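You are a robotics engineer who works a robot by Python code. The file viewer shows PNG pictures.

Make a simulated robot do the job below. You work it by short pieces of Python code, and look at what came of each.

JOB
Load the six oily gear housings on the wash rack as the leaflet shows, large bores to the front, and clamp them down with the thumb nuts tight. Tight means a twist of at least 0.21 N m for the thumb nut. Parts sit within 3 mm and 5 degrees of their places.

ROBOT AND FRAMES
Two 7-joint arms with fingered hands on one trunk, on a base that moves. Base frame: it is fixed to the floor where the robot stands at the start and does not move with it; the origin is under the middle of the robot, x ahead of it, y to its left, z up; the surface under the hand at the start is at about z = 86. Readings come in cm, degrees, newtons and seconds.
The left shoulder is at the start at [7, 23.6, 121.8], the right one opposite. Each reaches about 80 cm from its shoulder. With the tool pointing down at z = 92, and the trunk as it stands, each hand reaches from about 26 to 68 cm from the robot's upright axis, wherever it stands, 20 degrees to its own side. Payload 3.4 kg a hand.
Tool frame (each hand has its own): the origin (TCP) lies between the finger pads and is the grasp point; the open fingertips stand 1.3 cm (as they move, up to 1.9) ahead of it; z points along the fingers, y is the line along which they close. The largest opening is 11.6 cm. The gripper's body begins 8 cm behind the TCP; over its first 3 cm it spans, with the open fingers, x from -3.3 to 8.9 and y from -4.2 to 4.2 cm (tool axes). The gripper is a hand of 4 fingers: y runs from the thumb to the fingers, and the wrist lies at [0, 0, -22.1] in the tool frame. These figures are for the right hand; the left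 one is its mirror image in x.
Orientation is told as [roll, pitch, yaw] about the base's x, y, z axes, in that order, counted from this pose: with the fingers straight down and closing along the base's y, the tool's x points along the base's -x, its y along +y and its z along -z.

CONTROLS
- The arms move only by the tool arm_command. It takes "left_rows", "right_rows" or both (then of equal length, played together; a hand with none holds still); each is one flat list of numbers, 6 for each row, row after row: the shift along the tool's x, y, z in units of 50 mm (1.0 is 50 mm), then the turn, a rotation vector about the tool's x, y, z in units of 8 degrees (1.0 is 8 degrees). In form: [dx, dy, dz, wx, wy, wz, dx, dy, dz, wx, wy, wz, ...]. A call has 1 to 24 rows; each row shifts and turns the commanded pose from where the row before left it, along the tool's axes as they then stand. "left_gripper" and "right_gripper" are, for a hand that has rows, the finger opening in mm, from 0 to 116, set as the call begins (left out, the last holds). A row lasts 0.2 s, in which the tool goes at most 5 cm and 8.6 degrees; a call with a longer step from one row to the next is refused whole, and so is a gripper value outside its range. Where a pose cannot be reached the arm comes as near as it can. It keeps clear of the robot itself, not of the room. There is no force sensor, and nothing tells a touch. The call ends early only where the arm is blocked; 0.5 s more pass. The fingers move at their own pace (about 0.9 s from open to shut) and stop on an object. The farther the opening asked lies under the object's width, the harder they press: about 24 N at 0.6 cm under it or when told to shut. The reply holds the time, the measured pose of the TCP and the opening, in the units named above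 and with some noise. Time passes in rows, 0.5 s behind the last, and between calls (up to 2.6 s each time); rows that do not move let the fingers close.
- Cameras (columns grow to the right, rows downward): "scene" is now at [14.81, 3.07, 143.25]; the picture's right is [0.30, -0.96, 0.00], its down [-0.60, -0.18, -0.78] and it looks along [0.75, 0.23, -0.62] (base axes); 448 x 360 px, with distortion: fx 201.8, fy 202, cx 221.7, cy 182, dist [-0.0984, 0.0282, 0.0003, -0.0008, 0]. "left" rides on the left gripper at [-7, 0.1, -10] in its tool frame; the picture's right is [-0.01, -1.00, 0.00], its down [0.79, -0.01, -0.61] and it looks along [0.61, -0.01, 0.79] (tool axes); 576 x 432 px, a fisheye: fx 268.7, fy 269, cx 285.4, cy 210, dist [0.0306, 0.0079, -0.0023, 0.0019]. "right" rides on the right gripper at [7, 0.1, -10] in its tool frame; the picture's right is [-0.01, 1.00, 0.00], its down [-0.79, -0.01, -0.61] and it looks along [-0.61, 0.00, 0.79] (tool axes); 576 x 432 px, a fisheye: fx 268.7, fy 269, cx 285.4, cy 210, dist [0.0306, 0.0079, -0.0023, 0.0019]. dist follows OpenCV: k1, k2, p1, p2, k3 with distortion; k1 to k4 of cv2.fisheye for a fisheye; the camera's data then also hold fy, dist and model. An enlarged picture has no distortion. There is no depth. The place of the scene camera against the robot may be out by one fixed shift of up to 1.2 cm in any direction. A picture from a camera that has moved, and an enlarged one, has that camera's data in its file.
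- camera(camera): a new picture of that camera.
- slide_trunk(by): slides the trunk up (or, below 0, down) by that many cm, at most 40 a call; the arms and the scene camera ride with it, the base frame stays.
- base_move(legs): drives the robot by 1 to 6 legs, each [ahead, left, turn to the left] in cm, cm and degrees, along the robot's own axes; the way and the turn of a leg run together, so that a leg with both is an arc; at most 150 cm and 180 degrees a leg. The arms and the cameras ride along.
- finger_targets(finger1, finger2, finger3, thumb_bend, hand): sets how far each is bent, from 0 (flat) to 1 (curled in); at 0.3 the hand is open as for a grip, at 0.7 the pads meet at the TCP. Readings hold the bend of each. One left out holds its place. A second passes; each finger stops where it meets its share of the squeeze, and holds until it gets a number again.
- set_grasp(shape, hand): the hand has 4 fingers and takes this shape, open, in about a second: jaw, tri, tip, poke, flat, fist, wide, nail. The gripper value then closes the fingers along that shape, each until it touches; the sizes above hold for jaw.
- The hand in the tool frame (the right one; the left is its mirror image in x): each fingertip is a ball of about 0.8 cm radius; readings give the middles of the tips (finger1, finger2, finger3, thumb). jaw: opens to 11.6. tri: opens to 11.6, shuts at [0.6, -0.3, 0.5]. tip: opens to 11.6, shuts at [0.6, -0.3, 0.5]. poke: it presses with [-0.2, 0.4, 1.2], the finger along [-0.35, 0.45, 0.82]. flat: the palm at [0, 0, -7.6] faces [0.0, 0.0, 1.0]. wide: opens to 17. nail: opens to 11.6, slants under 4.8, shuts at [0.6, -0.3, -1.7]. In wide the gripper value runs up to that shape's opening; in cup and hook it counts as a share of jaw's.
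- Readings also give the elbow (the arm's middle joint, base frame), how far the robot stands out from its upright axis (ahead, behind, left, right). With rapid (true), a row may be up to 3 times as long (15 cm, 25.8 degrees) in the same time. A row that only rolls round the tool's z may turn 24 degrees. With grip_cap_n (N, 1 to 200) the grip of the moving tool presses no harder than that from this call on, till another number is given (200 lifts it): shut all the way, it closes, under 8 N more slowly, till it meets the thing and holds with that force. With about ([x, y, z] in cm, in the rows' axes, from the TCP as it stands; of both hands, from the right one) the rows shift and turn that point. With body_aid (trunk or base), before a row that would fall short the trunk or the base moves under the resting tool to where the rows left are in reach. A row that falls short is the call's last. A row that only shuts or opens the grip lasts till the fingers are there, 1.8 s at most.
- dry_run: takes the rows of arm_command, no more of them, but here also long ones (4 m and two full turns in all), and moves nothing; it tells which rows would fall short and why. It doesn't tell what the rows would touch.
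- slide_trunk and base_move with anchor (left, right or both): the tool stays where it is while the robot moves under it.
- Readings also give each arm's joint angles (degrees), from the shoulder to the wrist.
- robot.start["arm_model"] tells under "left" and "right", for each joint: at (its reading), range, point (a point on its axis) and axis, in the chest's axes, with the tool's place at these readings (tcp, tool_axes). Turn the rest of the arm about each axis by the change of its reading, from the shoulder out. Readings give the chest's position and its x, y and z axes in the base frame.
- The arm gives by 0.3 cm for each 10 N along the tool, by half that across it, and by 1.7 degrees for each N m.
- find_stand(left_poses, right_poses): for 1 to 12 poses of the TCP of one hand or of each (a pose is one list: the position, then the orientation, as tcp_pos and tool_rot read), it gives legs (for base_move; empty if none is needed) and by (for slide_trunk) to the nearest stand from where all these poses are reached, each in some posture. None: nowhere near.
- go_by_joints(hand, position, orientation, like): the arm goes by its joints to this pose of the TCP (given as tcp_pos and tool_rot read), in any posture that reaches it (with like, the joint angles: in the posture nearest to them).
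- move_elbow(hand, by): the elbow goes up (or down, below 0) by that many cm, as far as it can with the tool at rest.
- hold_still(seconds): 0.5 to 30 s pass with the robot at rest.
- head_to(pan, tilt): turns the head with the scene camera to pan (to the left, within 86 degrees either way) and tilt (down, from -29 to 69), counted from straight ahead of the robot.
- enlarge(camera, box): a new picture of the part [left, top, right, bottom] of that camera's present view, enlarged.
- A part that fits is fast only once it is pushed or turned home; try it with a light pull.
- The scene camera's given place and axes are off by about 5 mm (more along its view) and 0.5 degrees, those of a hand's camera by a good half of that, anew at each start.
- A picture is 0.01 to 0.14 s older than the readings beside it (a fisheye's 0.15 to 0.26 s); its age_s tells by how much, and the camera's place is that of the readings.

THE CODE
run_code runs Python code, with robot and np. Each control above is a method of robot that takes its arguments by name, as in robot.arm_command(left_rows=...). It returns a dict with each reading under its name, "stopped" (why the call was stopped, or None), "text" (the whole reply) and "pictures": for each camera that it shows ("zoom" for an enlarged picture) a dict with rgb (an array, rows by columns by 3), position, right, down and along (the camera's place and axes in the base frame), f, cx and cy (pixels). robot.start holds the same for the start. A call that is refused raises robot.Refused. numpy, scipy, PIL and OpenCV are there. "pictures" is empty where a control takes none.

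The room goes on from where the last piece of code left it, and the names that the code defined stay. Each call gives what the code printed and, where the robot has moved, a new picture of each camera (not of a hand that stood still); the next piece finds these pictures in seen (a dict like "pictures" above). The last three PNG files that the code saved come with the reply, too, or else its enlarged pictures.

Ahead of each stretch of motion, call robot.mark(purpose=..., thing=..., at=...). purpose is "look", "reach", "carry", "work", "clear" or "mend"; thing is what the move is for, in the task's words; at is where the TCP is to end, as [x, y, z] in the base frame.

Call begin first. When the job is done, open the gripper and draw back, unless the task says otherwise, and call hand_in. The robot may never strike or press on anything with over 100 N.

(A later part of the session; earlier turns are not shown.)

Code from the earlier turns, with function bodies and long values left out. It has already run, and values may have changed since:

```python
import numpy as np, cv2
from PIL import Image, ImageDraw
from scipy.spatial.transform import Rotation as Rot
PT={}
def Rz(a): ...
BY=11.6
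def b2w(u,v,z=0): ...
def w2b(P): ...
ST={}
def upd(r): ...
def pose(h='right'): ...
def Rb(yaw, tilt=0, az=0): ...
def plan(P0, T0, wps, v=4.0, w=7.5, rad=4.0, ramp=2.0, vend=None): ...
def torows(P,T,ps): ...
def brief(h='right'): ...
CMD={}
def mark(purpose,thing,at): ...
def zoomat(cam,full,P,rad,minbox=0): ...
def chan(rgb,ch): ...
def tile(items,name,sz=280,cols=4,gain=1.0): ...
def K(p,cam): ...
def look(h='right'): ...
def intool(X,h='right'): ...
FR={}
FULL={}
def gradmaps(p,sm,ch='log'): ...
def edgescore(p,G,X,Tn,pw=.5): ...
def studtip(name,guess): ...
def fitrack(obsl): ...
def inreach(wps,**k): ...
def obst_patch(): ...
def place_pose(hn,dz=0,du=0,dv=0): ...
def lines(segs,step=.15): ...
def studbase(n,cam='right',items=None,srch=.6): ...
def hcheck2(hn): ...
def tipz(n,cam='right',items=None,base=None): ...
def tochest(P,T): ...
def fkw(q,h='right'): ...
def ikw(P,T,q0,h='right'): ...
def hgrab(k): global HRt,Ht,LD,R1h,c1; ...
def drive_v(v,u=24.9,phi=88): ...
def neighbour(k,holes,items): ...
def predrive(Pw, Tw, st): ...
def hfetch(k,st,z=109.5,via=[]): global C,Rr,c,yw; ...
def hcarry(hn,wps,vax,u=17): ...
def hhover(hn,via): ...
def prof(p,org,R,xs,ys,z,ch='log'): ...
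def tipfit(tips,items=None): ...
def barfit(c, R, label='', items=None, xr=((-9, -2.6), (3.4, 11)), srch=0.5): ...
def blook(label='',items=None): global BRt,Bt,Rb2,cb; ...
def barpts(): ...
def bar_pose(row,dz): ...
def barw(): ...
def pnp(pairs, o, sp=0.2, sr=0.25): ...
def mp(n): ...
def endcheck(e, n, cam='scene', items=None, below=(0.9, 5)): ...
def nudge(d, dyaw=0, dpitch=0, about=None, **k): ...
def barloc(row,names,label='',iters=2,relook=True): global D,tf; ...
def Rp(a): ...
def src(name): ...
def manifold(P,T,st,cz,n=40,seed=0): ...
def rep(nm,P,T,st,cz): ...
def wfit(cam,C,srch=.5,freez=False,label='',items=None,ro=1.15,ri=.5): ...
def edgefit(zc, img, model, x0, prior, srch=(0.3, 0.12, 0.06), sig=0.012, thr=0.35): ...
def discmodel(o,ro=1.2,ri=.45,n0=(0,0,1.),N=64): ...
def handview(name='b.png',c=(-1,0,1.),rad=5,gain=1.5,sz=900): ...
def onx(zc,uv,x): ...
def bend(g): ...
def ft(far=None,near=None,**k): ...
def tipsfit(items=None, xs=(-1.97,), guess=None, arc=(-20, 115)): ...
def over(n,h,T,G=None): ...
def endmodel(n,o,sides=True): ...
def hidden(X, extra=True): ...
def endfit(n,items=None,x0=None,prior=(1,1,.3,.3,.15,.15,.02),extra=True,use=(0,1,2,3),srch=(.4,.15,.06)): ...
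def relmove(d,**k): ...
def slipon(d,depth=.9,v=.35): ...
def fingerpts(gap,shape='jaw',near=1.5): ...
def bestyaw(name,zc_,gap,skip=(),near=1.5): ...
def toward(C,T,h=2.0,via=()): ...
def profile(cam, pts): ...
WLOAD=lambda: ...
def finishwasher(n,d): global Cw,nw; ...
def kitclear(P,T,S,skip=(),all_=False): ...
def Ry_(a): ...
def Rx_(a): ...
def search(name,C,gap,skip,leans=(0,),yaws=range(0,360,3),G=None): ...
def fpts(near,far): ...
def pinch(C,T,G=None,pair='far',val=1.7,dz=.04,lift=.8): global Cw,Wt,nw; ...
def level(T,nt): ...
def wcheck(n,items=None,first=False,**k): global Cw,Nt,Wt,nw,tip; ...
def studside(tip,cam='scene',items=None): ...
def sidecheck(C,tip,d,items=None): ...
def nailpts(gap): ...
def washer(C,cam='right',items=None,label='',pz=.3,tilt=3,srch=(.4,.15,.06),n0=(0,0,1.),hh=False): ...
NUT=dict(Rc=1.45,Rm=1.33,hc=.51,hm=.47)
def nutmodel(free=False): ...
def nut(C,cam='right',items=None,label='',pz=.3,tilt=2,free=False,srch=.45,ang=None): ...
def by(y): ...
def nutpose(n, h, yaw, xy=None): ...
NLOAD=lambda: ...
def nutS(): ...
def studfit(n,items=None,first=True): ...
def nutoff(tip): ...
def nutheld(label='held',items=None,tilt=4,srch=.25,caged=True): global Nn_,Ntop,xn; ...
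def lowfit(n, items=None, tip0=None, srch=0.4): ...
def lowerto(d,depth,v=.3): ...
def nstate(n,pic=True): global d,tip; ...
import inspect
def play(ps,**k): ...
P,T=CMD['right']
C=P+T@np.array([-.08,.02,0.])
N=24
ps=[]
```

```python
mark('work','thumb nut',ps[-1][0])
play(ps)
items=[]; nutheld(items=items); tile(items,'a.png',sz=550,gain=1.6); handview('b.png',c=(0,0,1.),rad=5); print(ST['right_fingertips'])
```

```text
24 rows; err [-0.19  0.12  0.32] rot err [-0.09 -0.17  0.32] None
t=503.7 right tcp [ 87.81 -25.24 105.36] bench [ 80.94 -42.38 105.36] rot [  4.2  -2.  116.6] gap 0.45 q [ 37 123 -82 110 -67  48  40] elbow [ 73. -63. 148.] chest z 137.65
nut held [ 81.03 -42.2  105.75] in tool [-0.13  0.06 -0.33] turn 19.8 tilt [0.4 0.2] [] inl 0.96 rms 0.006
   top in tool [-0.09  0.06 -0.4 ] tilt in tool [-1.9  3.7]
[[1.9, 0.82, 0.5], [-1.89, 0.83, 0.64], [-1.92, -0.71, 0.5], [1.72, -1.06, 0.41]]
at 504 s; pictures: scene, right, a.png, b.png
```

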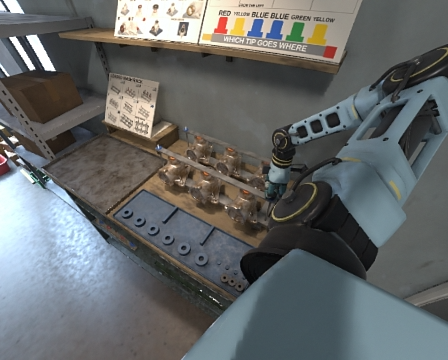

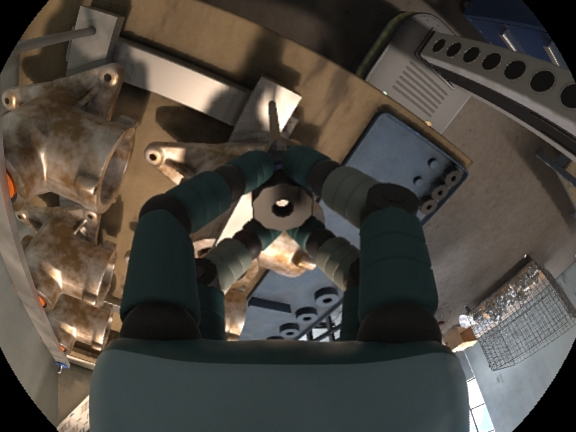

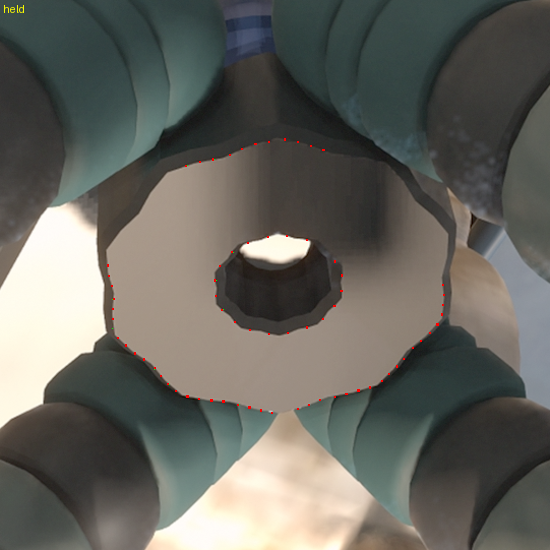

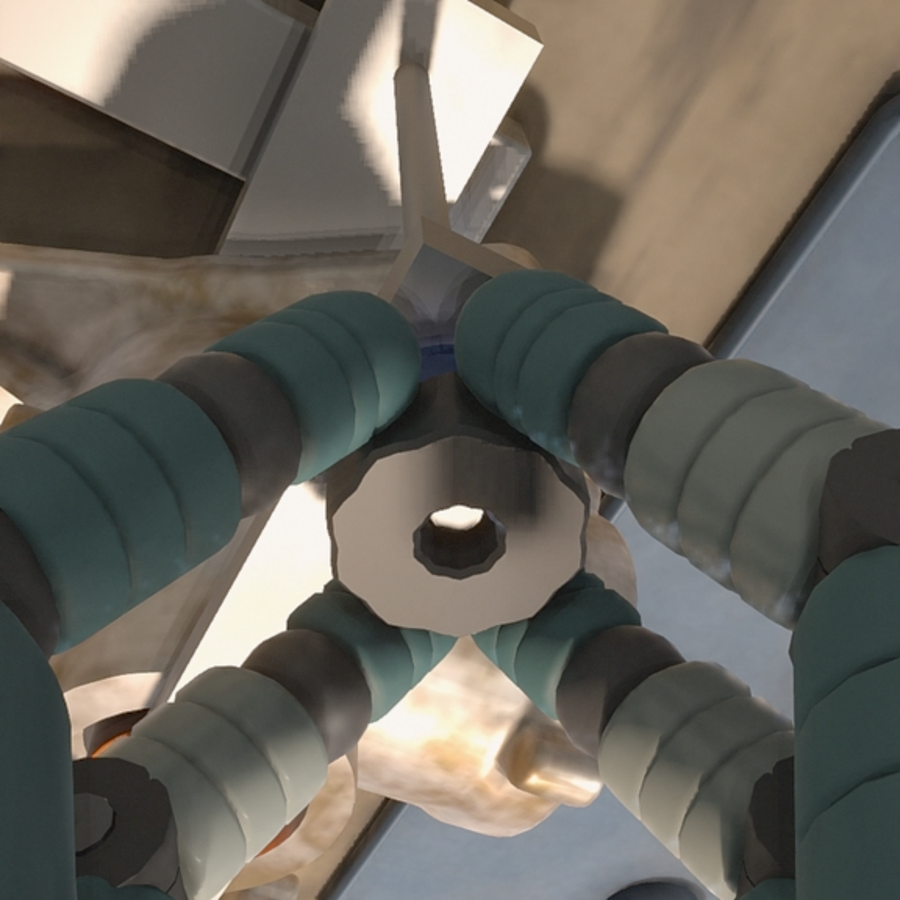

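```python
FULL['scene']=robot.camera(camera='scene')['pictures']['scene']
z=zoomat('scene',FULL['scene'],PT['tFR']-[0,0,.7],4.5)
Image.fromarray((255*(z['rgb']/255.)**(1/1.6)).astype(np.uint8)).resize((900,900),Image.BICUBIC).save('a.png'); print(z['rgb'].shape,w2b(z['position']))
z=zoomat('right',FULL['right'],FR['right'][0]+FR['right'][1]@np.array([1.3,0,1.8]),1.6)
Image.fromarray((255*(z['rgb']/255.)**(1/2.2)).astype(np.uint8)).resize((900,900),Image.BICUBIC).save('b.png'); print(z['rgb'].shape)
print(NUT)
```

```text
(358, 448, 3) [ 32.73 -50.77 157.98]
(576, 576, 3)
{'Rc': 1.44, 'Rm': 1.335, 'hc': 0.535, 'hm': 0.495}
at 504 s; pictures: a.png, b.png
```

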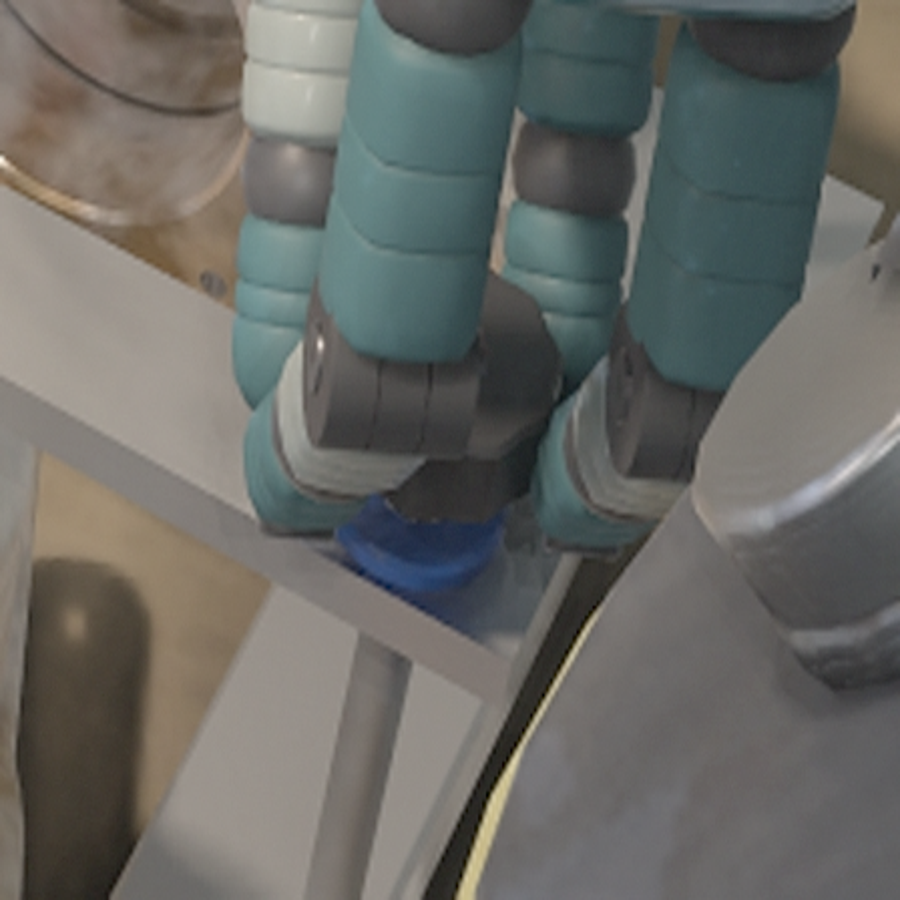

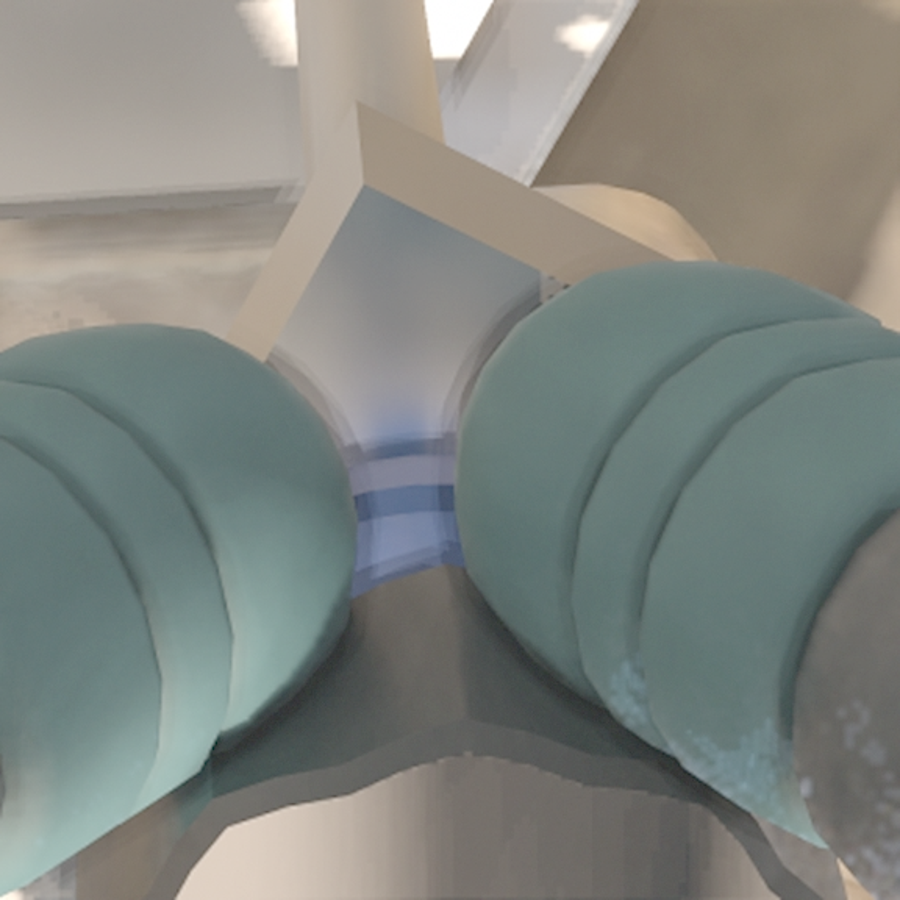

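```python
P,T=CMD['right']; N=16; ps=[]
for i in range(1,N+1):
    a=-np.interp(i,[0,1,N-1,N],[0,5,121,126]); R=Rz(a); ps.append((C*[1,1,0]+R@(P-C*[1,1,0])+[0,0,-.04*i/N],R@T))
t=robot.dry_run(right_rows=torows(P,T,ps))['text'].split('\n')[0]; print(t)
if 'every row' in t:
    mark('work','thumb nut',ps[-1][0]); play(ps)
    items=[]; nutheld(items=items); tile(items,'a.png',sz=550,gain=1.6); handview('b.png',c=(0,0,1.),rad=5); print(ST['right_fingertips'])
```

```text
every row is in reach
16 rows; err [0.04 0.08 0.33] rot err [-0.1   0.25  0.05] None
t=507.3 right tcp [ 87.9  -25.2  105.33] bench [ 81.04 -42.36 105.33] rot [ 4.2 -1.6 -9.1] gap 0.44 q [  9 131 -72 118 -54  23 161] elbow [ 70. -57. 153.] chest z 137.5
nut held [ 80.91 -42.36 106.01] in tool [ 0.15  0.17 -0.66] turn 6.8 tilt [2.7 0.4] [] inl 0.81 rms 0.009
   top in tool [-0.04  0.17 -0.42] tilt in tool [-4.1  4.8]
[[1.89, 0.85, 0.32], [-1.89, 0.83, 0.64], [-1.92, -0.71, 0.5], [1.72, -1.06, 0.41]]
at 507 s; pictures: scene, right, a.png, b.png
```

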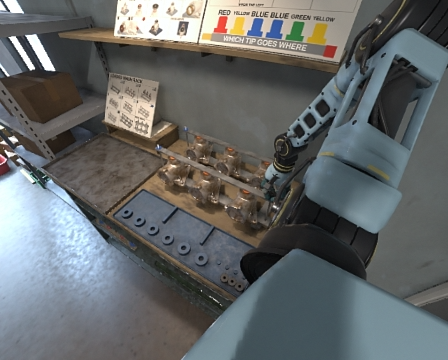

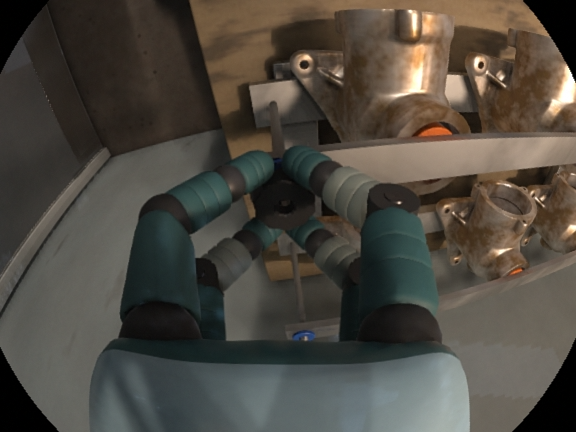

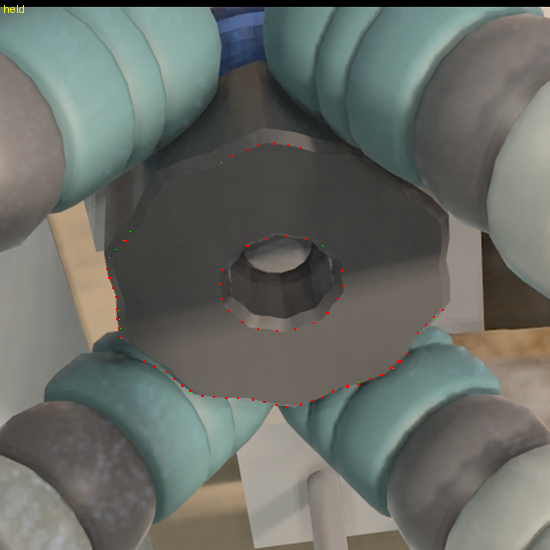

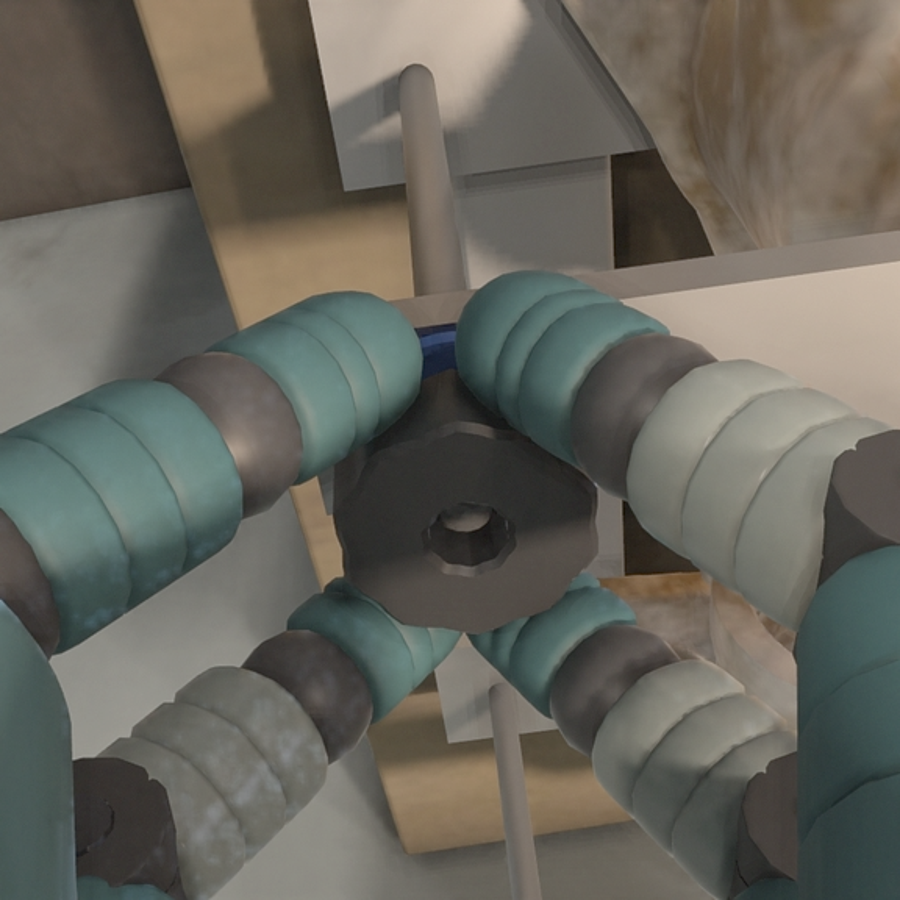

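```python
print(ST['text'][:1500]); print(w2b(C))
def rollseq(total,step=23.5):
    a=abs(total); n=int(np.ceil(a/step))+1
    if a<=step/2: return [total]
    s=np.ones(n); s[0]=s[-1]=.5; return list(np.sign(total)*s*a/s.sum())
def rollps(P,T,total,step=23.5):
    ps=[]
    for a in rollseq(total,step): T=T@Rz(a); ps.append((P.copy(),T))
    return ps
def yawof(T): return np.degrees(np.arctan2(-T[1,0],-T[0,0]))-BY
P,T=CMD['right']; print(yawof(T)); T1=Rb(yawof(T)); P1=np.r_[C[:2],105.45]
ps=[(P+(P1-P)*.3,T),(P1,T1)]+rollps(P1,T1,-320)
rows=torows(P,T,ps); print(np.array(rows).reshape(-1,6)[:4])
print(robot.dry_run(right_rows=rows)['text'])
```

```text
time: 507.3
left_tcp_pos: [-3.16, -13.64, 127.43]
left_tool_rot: [-0.2, 0.0, 99.7]
left_finger_gap: 11.59
left_shape: jaw
left_bend: [0.3, 0.3, 0.3, 0.3]
left_fingertips: [[-1.86, 6.68, 0.42], [1.81, 6.59, 0.53], [1.82, -6.57, 0.46], [-1.83, -6.55, 0.5]]
left_joint angles: [84.9, 60.7, -62.2, 97.4, -89.3, 113.5, -53.7]
left_elbow: [-13.16, -39.89, 137.66]
right_tcp_pos: [87.9, -25.2, 105.33]
right_tool_rot: [4.2, -1.6, 2.5]
right_finger_gap: 0.44
right_shape: fingers
right_bend: [0.7, 0.7, 0.7, 0.67]
right_fingertips: [[1.89, 0.85, 0.32], [-1.89, 0.83, 0.64], [-1.92, -0.71, 0.5], [1.72, -1.06, 0.41]]
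right_joint angles: [8.6, 131.4, -71.5, 117.7, -54.3, 23.3, 161.1]
right_elbow: [80.48, -41.52, 153.23]
right joints allow a turn about the tool's z of: [100.0, -350.0]
trunk travel left (down, up): [-88.2, 5.8]
robot x, y, heading: [36.37, -54.83, 99.4]
stands out: [56.6, 26.3, 53.4, 59.9]
chest position: [36.36, -54.21, 137.5]
chest axes: [[-0.1669, 0.986, -0.0018], [-0.986, -0.1669, 0.0004], [0.0001, 0.0019, 1.0]]
head pan, tilt: [-58.0, 44.9]
[ 81.08 -42.44 104.98]
-9.066317436241105
[[-0.01  0.   -0.03  0.    0.    0.  ]
 [-0.01  0.01 -0.06  0.51  0.23  0.01]
 [ 0.    0.    0.    0.    0.   -1.43]
 [ 0.    0.    0.    0.    0.   -2.86]]
every row is in reach
right fingertips at the last pose, as now bent (base frame): [[87.0, -23.5, 105.4], [90.0, -25.8, 105.2], [89.1, -27.0, 105.3], [86.0, -25.1, 105.4]]
at 507 s; pictures: scene
```

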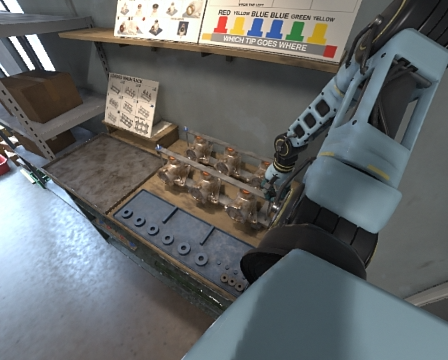

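```python
P,T=CMD['right']; T1=Rb(yawof(T)); P1=b2w([81.02,-42.38,105.35])
ps=[(P+[0,0,.1],T),(P+[0,0,.2],T),(P1,T1)]+rollps(P1,T1,-320)
mark('reach','thumb nut',P1); play(ps,right_gripper=23)
look(); items=[]; xn=nut(b2w([81.02,-42.36,105.72]),items=items,label='FR',tilt=2,srch=.3); tile(items,'a.png',sz=550,gain=1.6); handview('b.png',c=(0,0,1.),rad=5); print(ST['right_fingertips'],ST["right joints allow a turn about the tool's z of"])
```

```text
Traceback (most recent call last):
  File "code227", line 1, in <module>
    P,T=CMD['right']; T1=Rb(yawof(T)); P1=b2w([81.02,-42.38,105.35])
                                          ~~~^^^^^^^^^^^^^^^^^^^^^^^
TypeError: b2w() missing 1 required positional argument: 'v'
at 507 s; pictures: none, as the robot has not moved
```

```python
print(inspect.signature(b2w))
P,T=CMD['right']; T1=Rb(yawof(T)); P1=b2w(81.02,-42.38,105.35); print(w2b(P1),P1,P)
ps=[(P+[0,0,.1],T),(P+[0,0,.2],T),(P1,T1)]+rollps(P1,T1,-320)
mark('reach','thumb nut',P1); play(ps,right_gripper=23)
look(); items=[]; xn=nut(b2w(81.02,-42.36,105.72),items=items,label='FR',tilt=2,srch=.3); tile(items,'a.png',sz=550,gain=1.6); handview('b.png',c=(0,0,1.),rad=5); print(ST['right_fingertips'],ST["right joints allow a turn about the tool's z of"])
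```

```text
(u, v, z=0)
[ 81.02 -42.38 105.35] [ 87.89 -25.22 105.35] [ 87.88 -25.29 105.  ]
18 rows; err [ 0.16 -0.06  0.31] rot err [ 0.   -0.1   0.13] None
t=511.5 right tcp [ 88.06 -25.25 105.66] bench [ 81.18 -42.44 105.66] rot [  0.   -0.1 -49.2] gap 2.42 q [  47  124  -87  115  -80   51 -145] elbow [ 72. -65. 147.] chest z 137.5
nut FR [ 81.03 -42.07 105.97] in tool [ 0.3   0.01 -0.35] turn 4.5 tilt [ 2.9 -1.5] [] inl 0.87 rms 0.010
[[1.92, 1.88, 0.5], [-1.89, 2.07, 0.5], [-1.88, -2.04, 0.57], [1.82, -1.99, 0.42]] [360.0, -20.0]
at 512 s; pictures: scene, right, a.png, b.png
```

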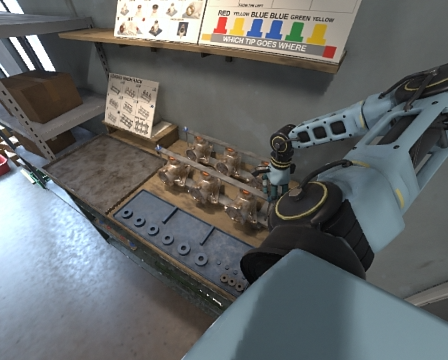

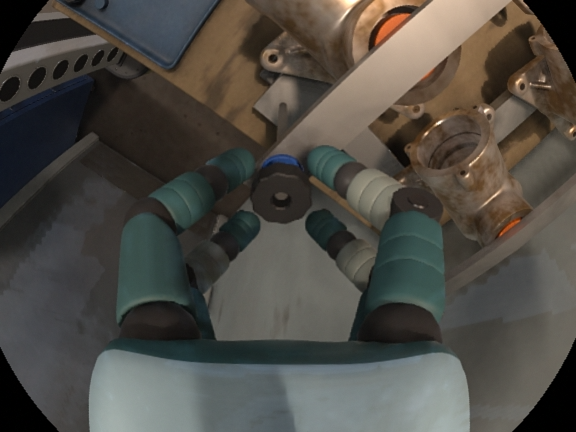

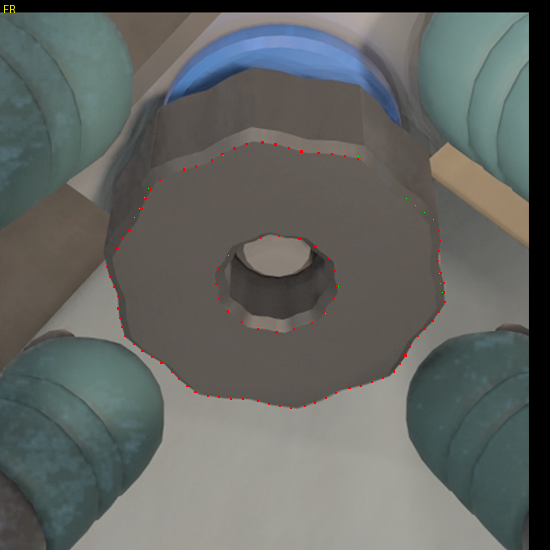

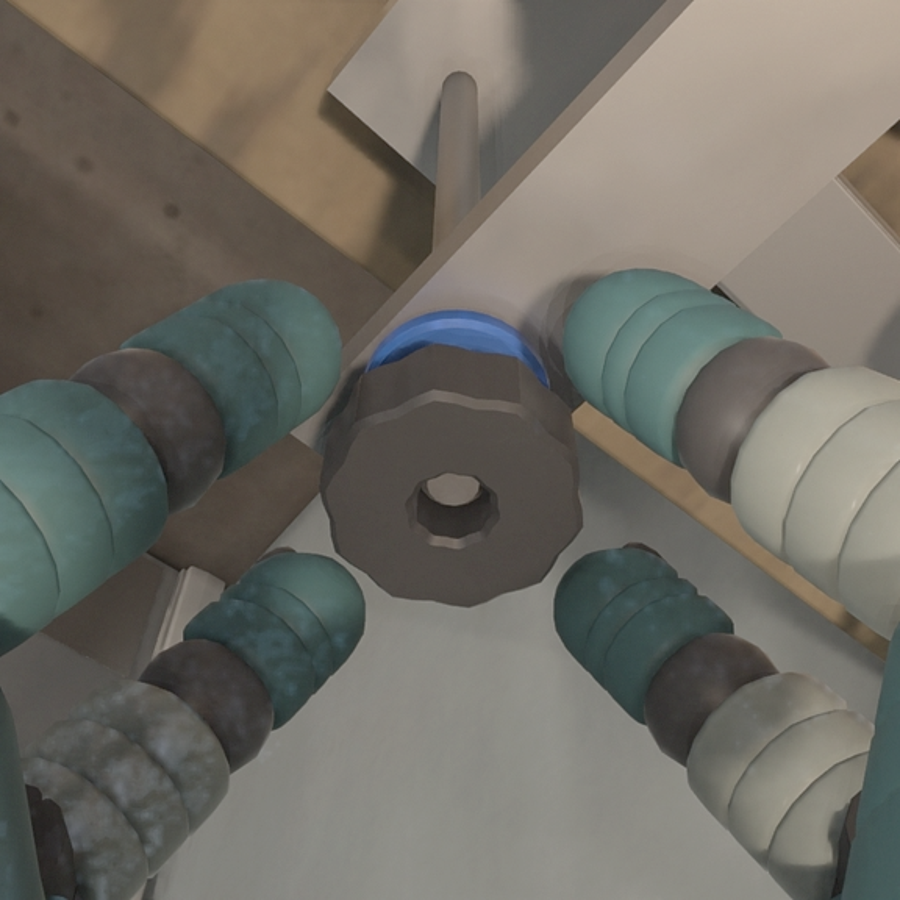

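```python
def sunk(xn,d0,items=None,r=.3,rng=.25):
    # depth of the stud's flat tip under the nut's top, from the tip's far rim seen in the bore
    z=zoomat('right',FULL['right'],xn[:3],1.0); zc=K(z,'right'); o=np.array(zc['position']); img=chan(z['rgb'],'log')
    e1=xn[:3]-o; e1[2]=0; e1/=np.linalg.norm(e1); e2=np.cross([0,0,1],e1)
    def m0(x,a):
        D_=np.cos(a)[:,None]*e1+np.sin(a)[:,None]*e2; return xn[:3]-[0,0,x[0]]+e2*x[1]+x[2]*D_,(D_,np.cross([0,0,1],D_)),np.zeros(len(a))
    def vis(x,a):
        X=m0(x,a)[0]; Y=o+(X-o)*((xn[2]-o[2])/(X[:,2]-o[2]))[:,None]-xn[:3]; return np.hypot(Y[:,0],Y[:,1])<.44
    A=np.radians(np.arange(-175,180,7.)); Gm=gradmaps(zc,2.5); best=(-1,)
    for dd in np.arange(d0-rng,d0+rng,.02):
        for s_ in np.arange(-.08,.081,.02):
            x=np.array([dd,s_,r]); k=vis(x,A)&(np.abs(A)<np.radians(100))
            if k.sum()<8: continue
            X,Nn,_=m0(x,A[k]); sc=edgescore(zc,Gm,X,Nn[1]).mean()
            if sc>best[0]: best=(sc,x)
    x0=best[1]; a=A[vis(x0,A)]
    x,gq=edgefit(zc,img,lambda x:m0(x,a),x0,np.array([.3,.1,.02]),srch=(.04,.03,.02),thr=.1)
    if items is not None: items.append((z,gq,'tip'))
    print('tip lies %.3f under the top, side %.3f r %.3f inl %.2f'%(*x,gq['n'])); return x[0]
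items=[]; tip=lowfit('FR',items); s=sunk(xn,.6,items); tile(items,'a.png',sz=550,gain=1.6)
def nutray(xn,tip):
    o=np.array(K(FULL['right'],'right')['position']); d=xn[:3]-o; t=((tip-o)[:2]@d[:2])/(d[:2]@d[:2]); return o+d*t
nt=nutray(xn,tip); print('top by ray',intool(nt),'above tip',nt[2]-tip[2])
```

```text
FR tip [ 81.18 -42.29 105.08] in tool [ 0.04 -0.01  0.54] yaw 0.60 inl 0.81 rms 0.007 [45 43 24]
tip lies 0.574 under the top, side -0.041 r 0.325 inl 0.92
top by ray [0.04 0.   0.01] above tip 0.5273361842851898
at 512 s; pictures: a.png
```

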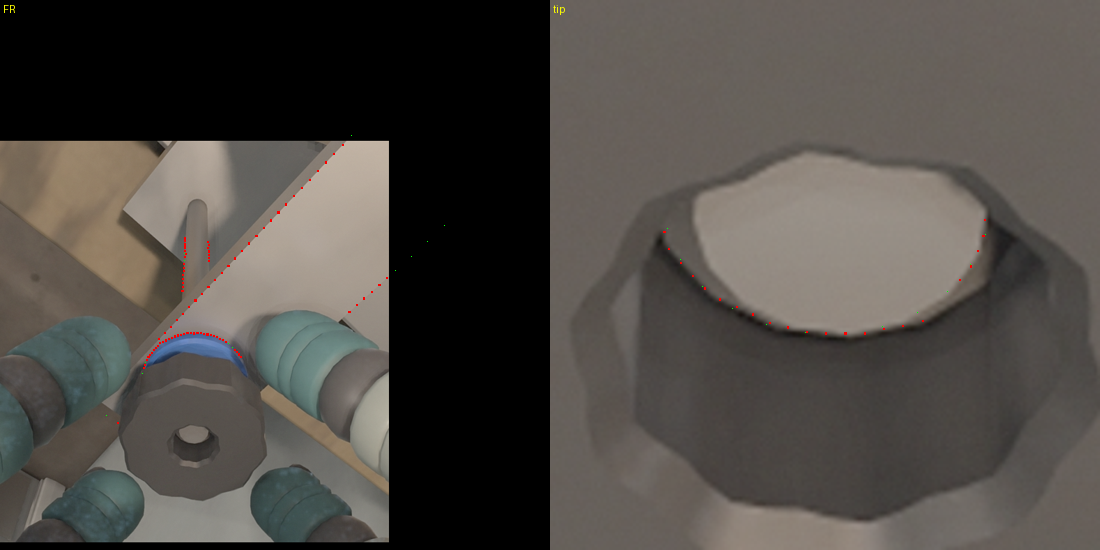

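```python
def nutnow(n,d0,pic=True,items=None,ztool=None):
    # nut on its stud, seen from the hand: turn (mod 36), and how deep the stud's tip lies
    global xn
    look(); P,T=FR['right']; it=[] if items is None else items
    xn=nut(P+T@np.array([.05,0,-.1 if ztool is None else ztool]),items=it,label=n,tilt=1.5,srch=.35,pz=.15); s=sunk(xn,d0,it,r=.32)
    if pic and items is None: tile(it,'a.png',sz=500,gain=1.6)
    return xn[3]%36,s
P,T=CMD['right']; P1=P-[0,0,.18]
ps=[(P1,T)]*3+rollps(P1,T,315)
mark('work','thumb nut',P1); play(ps,right_gripper=0)
print(ST['right_fingertips'],ST['right_bend'],'expected turn',(4.5-315)%36); tn,s=nutnow('FR',.47); handview('b.png',c=(0,0,1.),rad=5)
```

```text
18 rows; err [0.02 0.12 0.18] rot err [0.1  0.1  0.03] None
t=515.7 right tcp [ 87.88 -25.1  105.35] bench [ 81.04 -42.26 105.35] rot [-0.1  0.1 -4.1] gap 0.07 q [  7 130 -68 115 -53  30 156] elbow [ 71. -56. 153.] chest z 137.61
[[1.87, 0.47, 0.29], [-1.79, 0.54, 0.39], [-1.89, -0.48, 0.3], [2.04, -0.15, 0.1]] [0.72, 0.72, 0.72, 0.78] expected turn 13.5
nut FR [ 81.17 -42.33 105.53] in tool [-0.07 -0.07 -0.25] turn 32.8 tilt [ 0.6 -0.9] [] inl 0.77 rms 0.005
tip lies 0.465 under the top, side -0.003 r 0.299 inl 1.00
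at 516 s; pictures: scene, right, a.png, b.png
```

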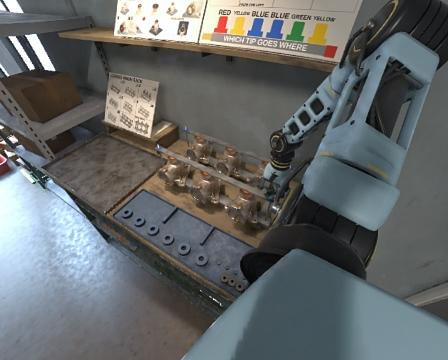

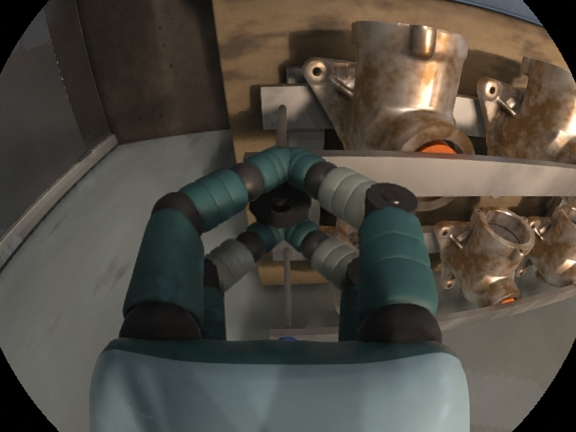

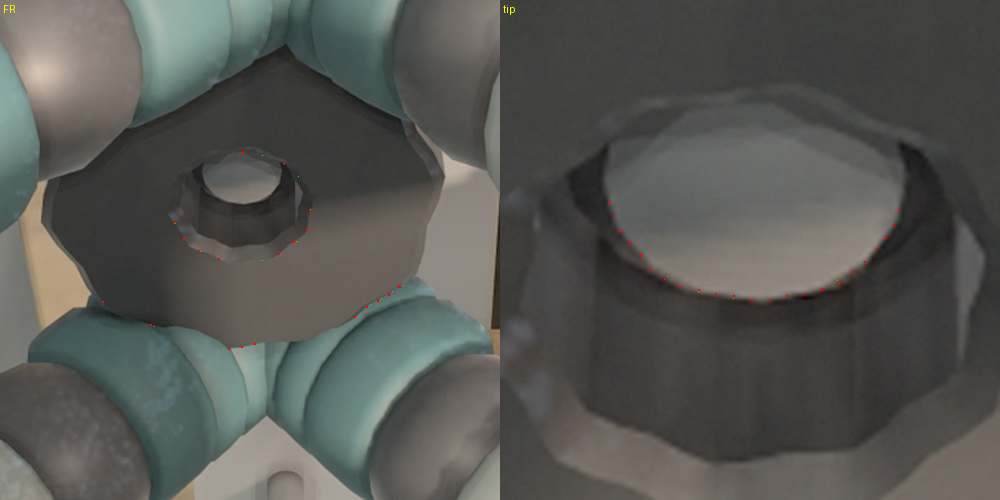

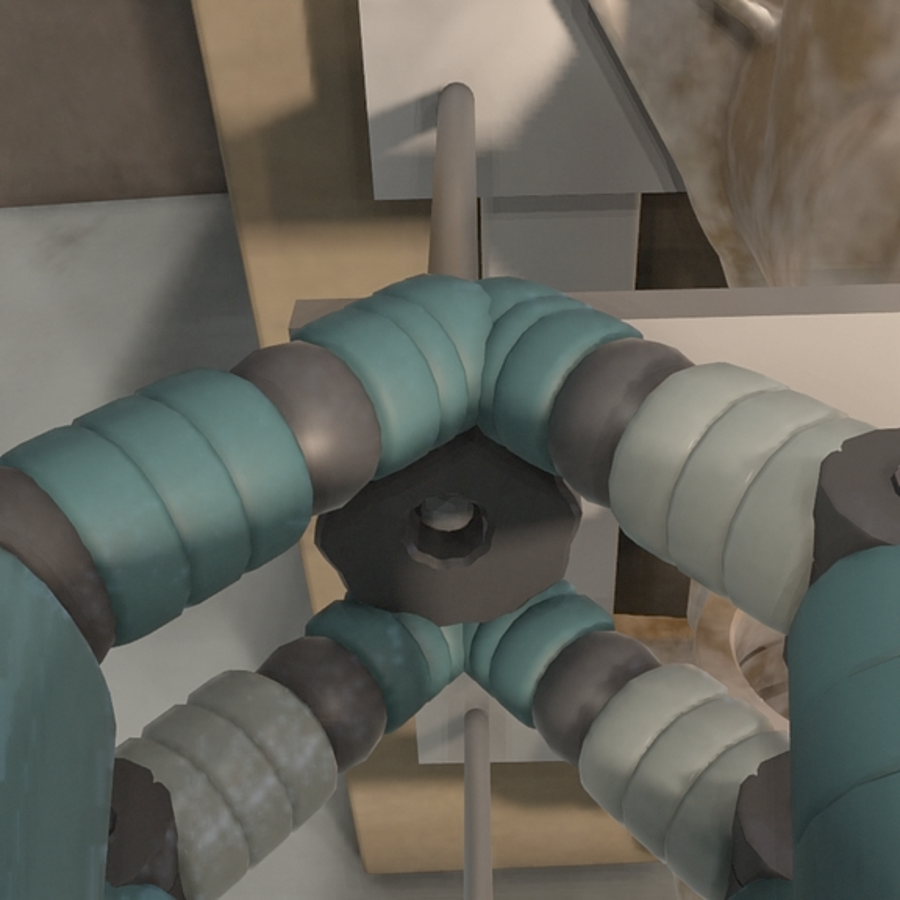

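```python
def back(n,total,dz=0,dxy=(0,0),gap=24):
    P,T=CMD['right']; P1=P+b2w(dxy[0],dxy[1],dz); ps=[(P,T),(P1,T)]+rollps(P1,T,-total)
    mark('reach','thumb nut',P1); return play(ps,right_gripper=gap)
def fwd(n,total,dz=0,step=23.5,wait=3):
    P,T=CMD['right']; P1=P+[0,0,dz]; ps=[(P1,T)]*wait+rollps(P1,T,total,step)
    mark('work','thumb nut',P1); return play(ps,right_gripper=0)
back('FR',330,dz=-.1); items=[]; tn,s=nutnow('FR',.465,items=items); tip=lowfit('FR',items); nt=nutray(xn,tip); print('top by ray',intool(nt),'above tip',nt[2]-tip[2]); tile(items,'a.png',sz=450,gain=1.6)
```

```text
18 rows; err [-0.07 -0.06  0.18] rot err [-0.1  -0.1  -0.17] None
t=520.6 right tcp [ 87.83 -25.3  105.25] bench [ 80.95 -42.44 105.25] rot [  0.1  -0.1 -33.9] gap 2.47 q [  48  124  -87  115  -81   51 -160] elbow [ 72. -65. 146.] chest z 137.52
nut FR [ 80.99 -42.22 105.76] in tool [ 0.11  0.04 -0.43] turn 32.8 tilt [ 2.2 -0.8] [] inl 0.80 rms 0.011
tip lies 0.488 under the top, side -0.037 r 0.330 inl 0.92
FR tip [ 81.13 -42.36 105.04] in tool [-0.08  0.01  0.29] yaw 0.69 inl 0.70 rms 0.009 [44 44 35]
top by ray [-0.08  0.04 -0.17] above tip 0.45864906440267816
at 521 s; pictures: scene, right, a.png
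```

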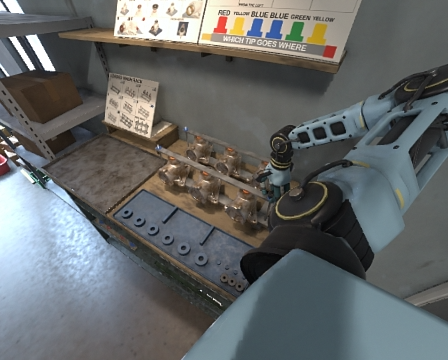

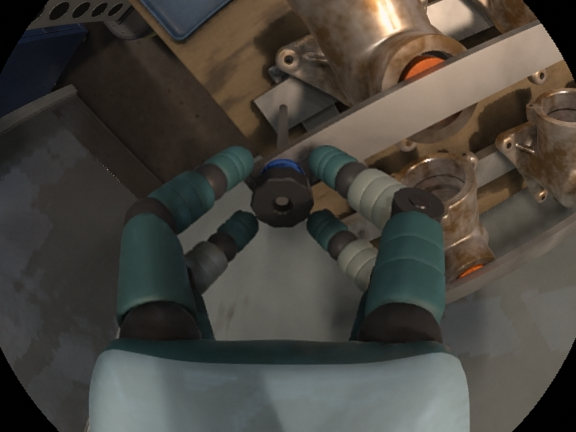

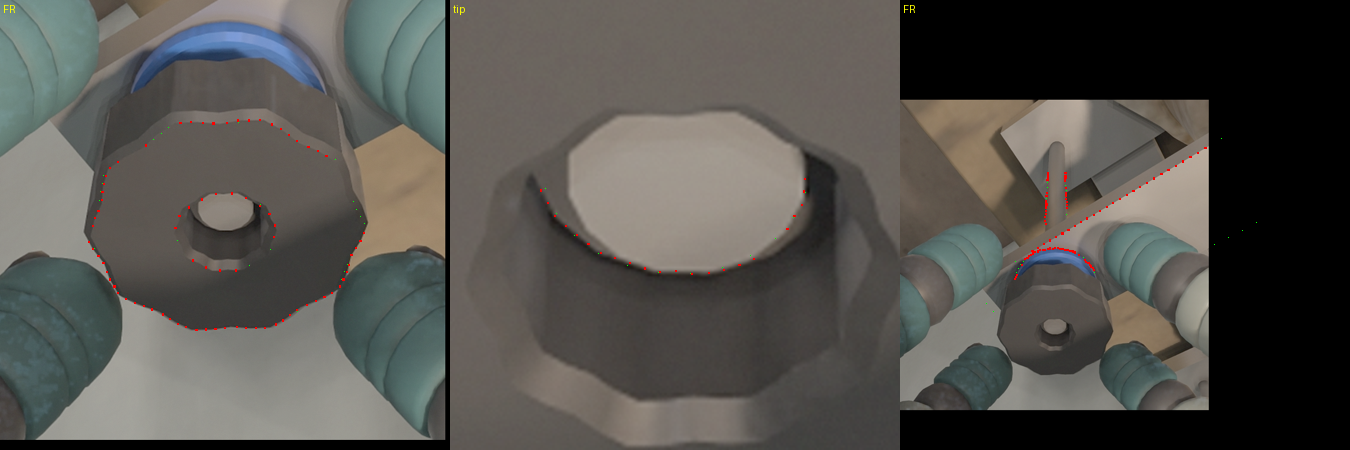

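```python
fwd('FR',330,dz=-.05); print(ST['right_fingertips'],'expected turn',(tn-330)%36); tn,s=nutnow('FR',.37)
```

```text
19 rows; err [-0.01  0.11  0.16] rot err [-0.1   0.1   0.33] None
t=525.6 right tcp [ 87.86 -25.12 105.18] bench [ 81.01 -42.27 105.18] rot [ 0.1  0.1 -4.4] gap 0.12 q [  8 129 -69 114 -54  30 157] elbow [ 71. -57. 153.] chest z 137.46
[[1.88, 0.46, 0.31], [-1.88, -0.03, 0.1], [-2.01, -0.58, 0.4], [1.99, -0.09, -0.08]] expected turn 26.788675530380374
nut FR [ 80.78 -42.22 105.96] in tool [ 0.31 -0.08 -0.78] turn 25.7 tilt [ 4.9 -1.1] [] inl 0.79 rms 0.006
tip lies 0.318 under the top, side 0.008 r 0.285 inl 1.00
at 526 s; pictures: scene, right, a.png
```

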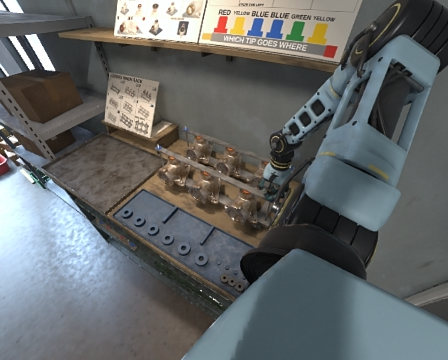

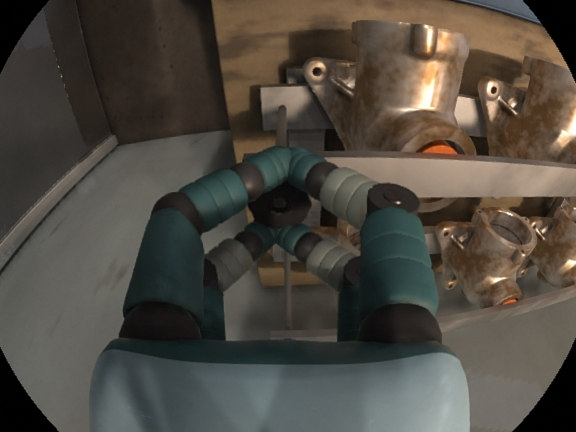

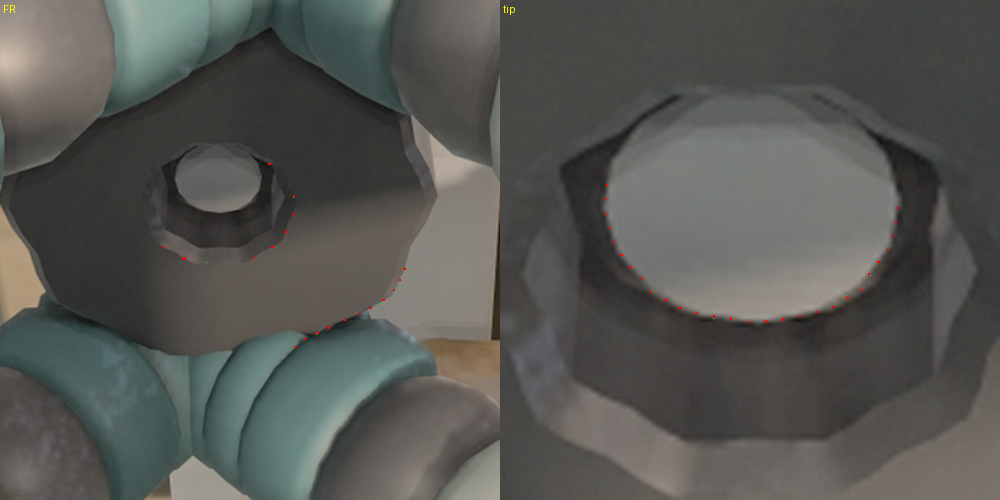

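```python
def farend(n,name=None,rad=3.5):
    FULL['scene']=robot.camera(camera='scene')['pictures']['scene']
    z=zoomat('scene',FULL['scene'],PT['t'+n]-[0,0,1.5],rad)
    im=Image.fromarray((255*(z['rgb']/255.)**(1/1.3)).astype(np.uint8)).resize((750,600),Image.BICUBIC)
    if name: im.save(name)
    return im
REF={'FL':farend('FL','b.png')}
back('FR',330,dz=-.08); items=[]; tn,s=nutnow('FR',.35,items=items); tip=lowfit('FR',items); nt=nutray(xn,tip); print('top by ray',intool(nt),'above tip',nt[2]-tip[2]); tile(items,'a.png',sz=450,gain=1.6)
```

```text
18 rows; err [-0.05 -0.02  0.38] rot err [-0.1  -0.3   0.13] None
t=530.5 right tcp [ 87.84 -25.25 105.32] bench [ 80.97 -42.4  105.32] rot [  0.1  -0.3 -34.2] gap 2.5 q [  48  124  -88  115  -81   51 -160] elbow [ 73. -65. 146.] chest z 137.52
nut FR [ 80.88 -42.23 105.79] in tool [ 0.22  0.06 -0.48] turn 26.7 tilt [ 3.5 -0.1] [] inl 0.77 rms 0.010
tip lies 0.332 under the top, side -0.014 r 0.305 inl 0.90
FR tip [ 81.07 -42.4  105.11] in tool [-0.03  0.02  0.2 ] yaw 0.56 inl 0.73 rms 0.010 [45 43 36]
top by ray [-0.03  0.05 -0.13] above tip 0.3314965448036844
at 530 s; pictures: scene, right, b.png, a.png
```

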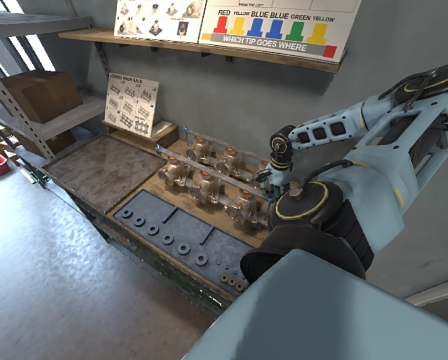

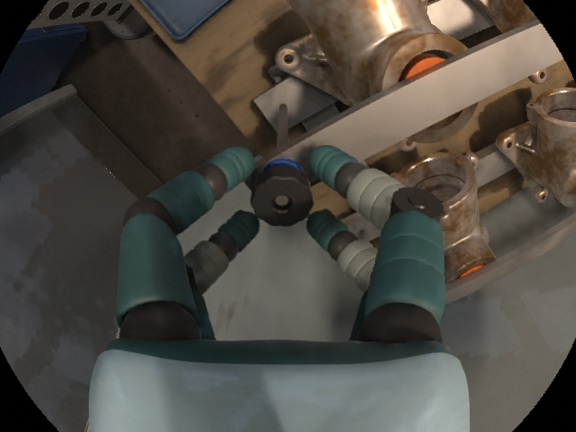

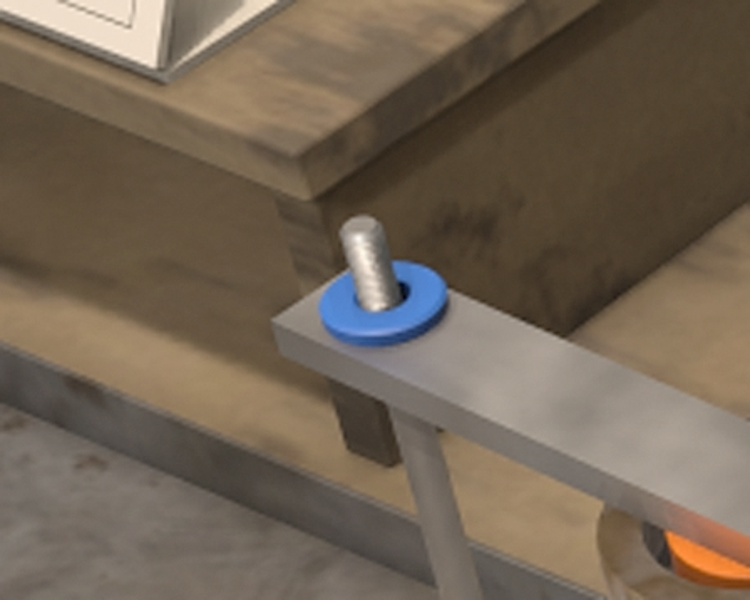

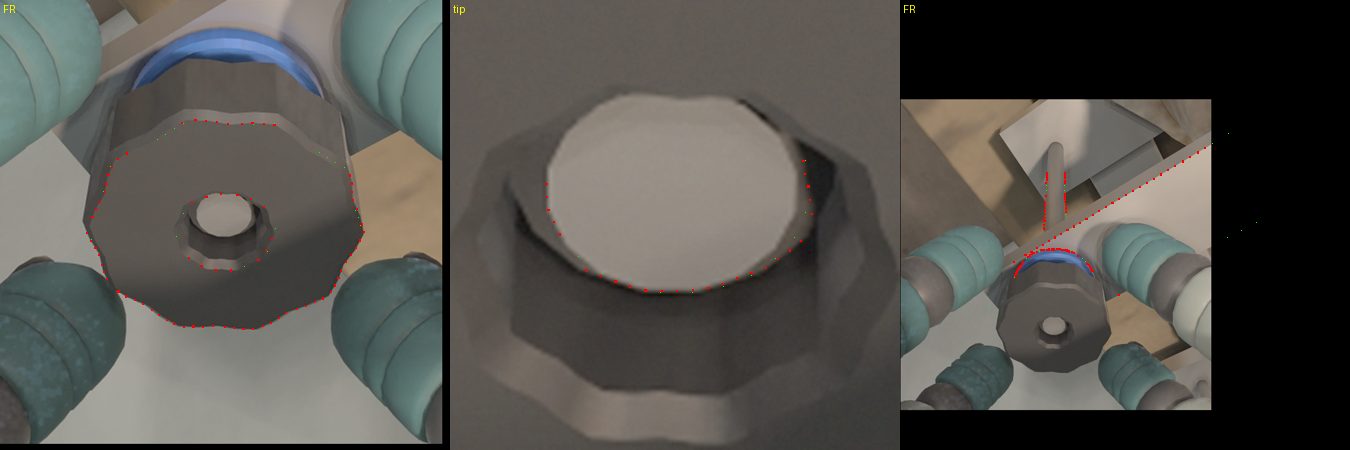

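```python
fwd('FR',330,dz=-.05); print(ST['right_fingertips'],'expected turn',(tn-330)%36); tn,s=nutnow('FR',.22); farend('FL','b.png')
```

```text
19 rows; err [0.   0.09 0.22] rot err [ 0.1  -0.2   0.13] None
t=535.5 right tcp [ 87.87 -25.13 105.11] bench [ 81.02 -42.29 105.11] rot [-0.1 -0.2 -4.2] gap 0.05 q [  9 129 -69 114 -56  30 158] elbow [ 71. -56. 153.] chest z 137.6
[[1.89, 0.45, 0.21], [-1.89, 0.05, 0.16], [-1.88, -0.53, 0.37], [2.0, -0.19, 0.09]] expected turn 20.66684566596797
nut FR [ 81.46 -42.29 104.97] in tool [-0.27 -0.12 -0.02] turn 28.2 tilt [-0.4 -3.5] [] inl 0.61 rms 0.009
tip lies 0.285 under the top, side 0.007 r 0.309 inl 0.94
at 536 s; pictures: scene, right, a.png, b.png
```

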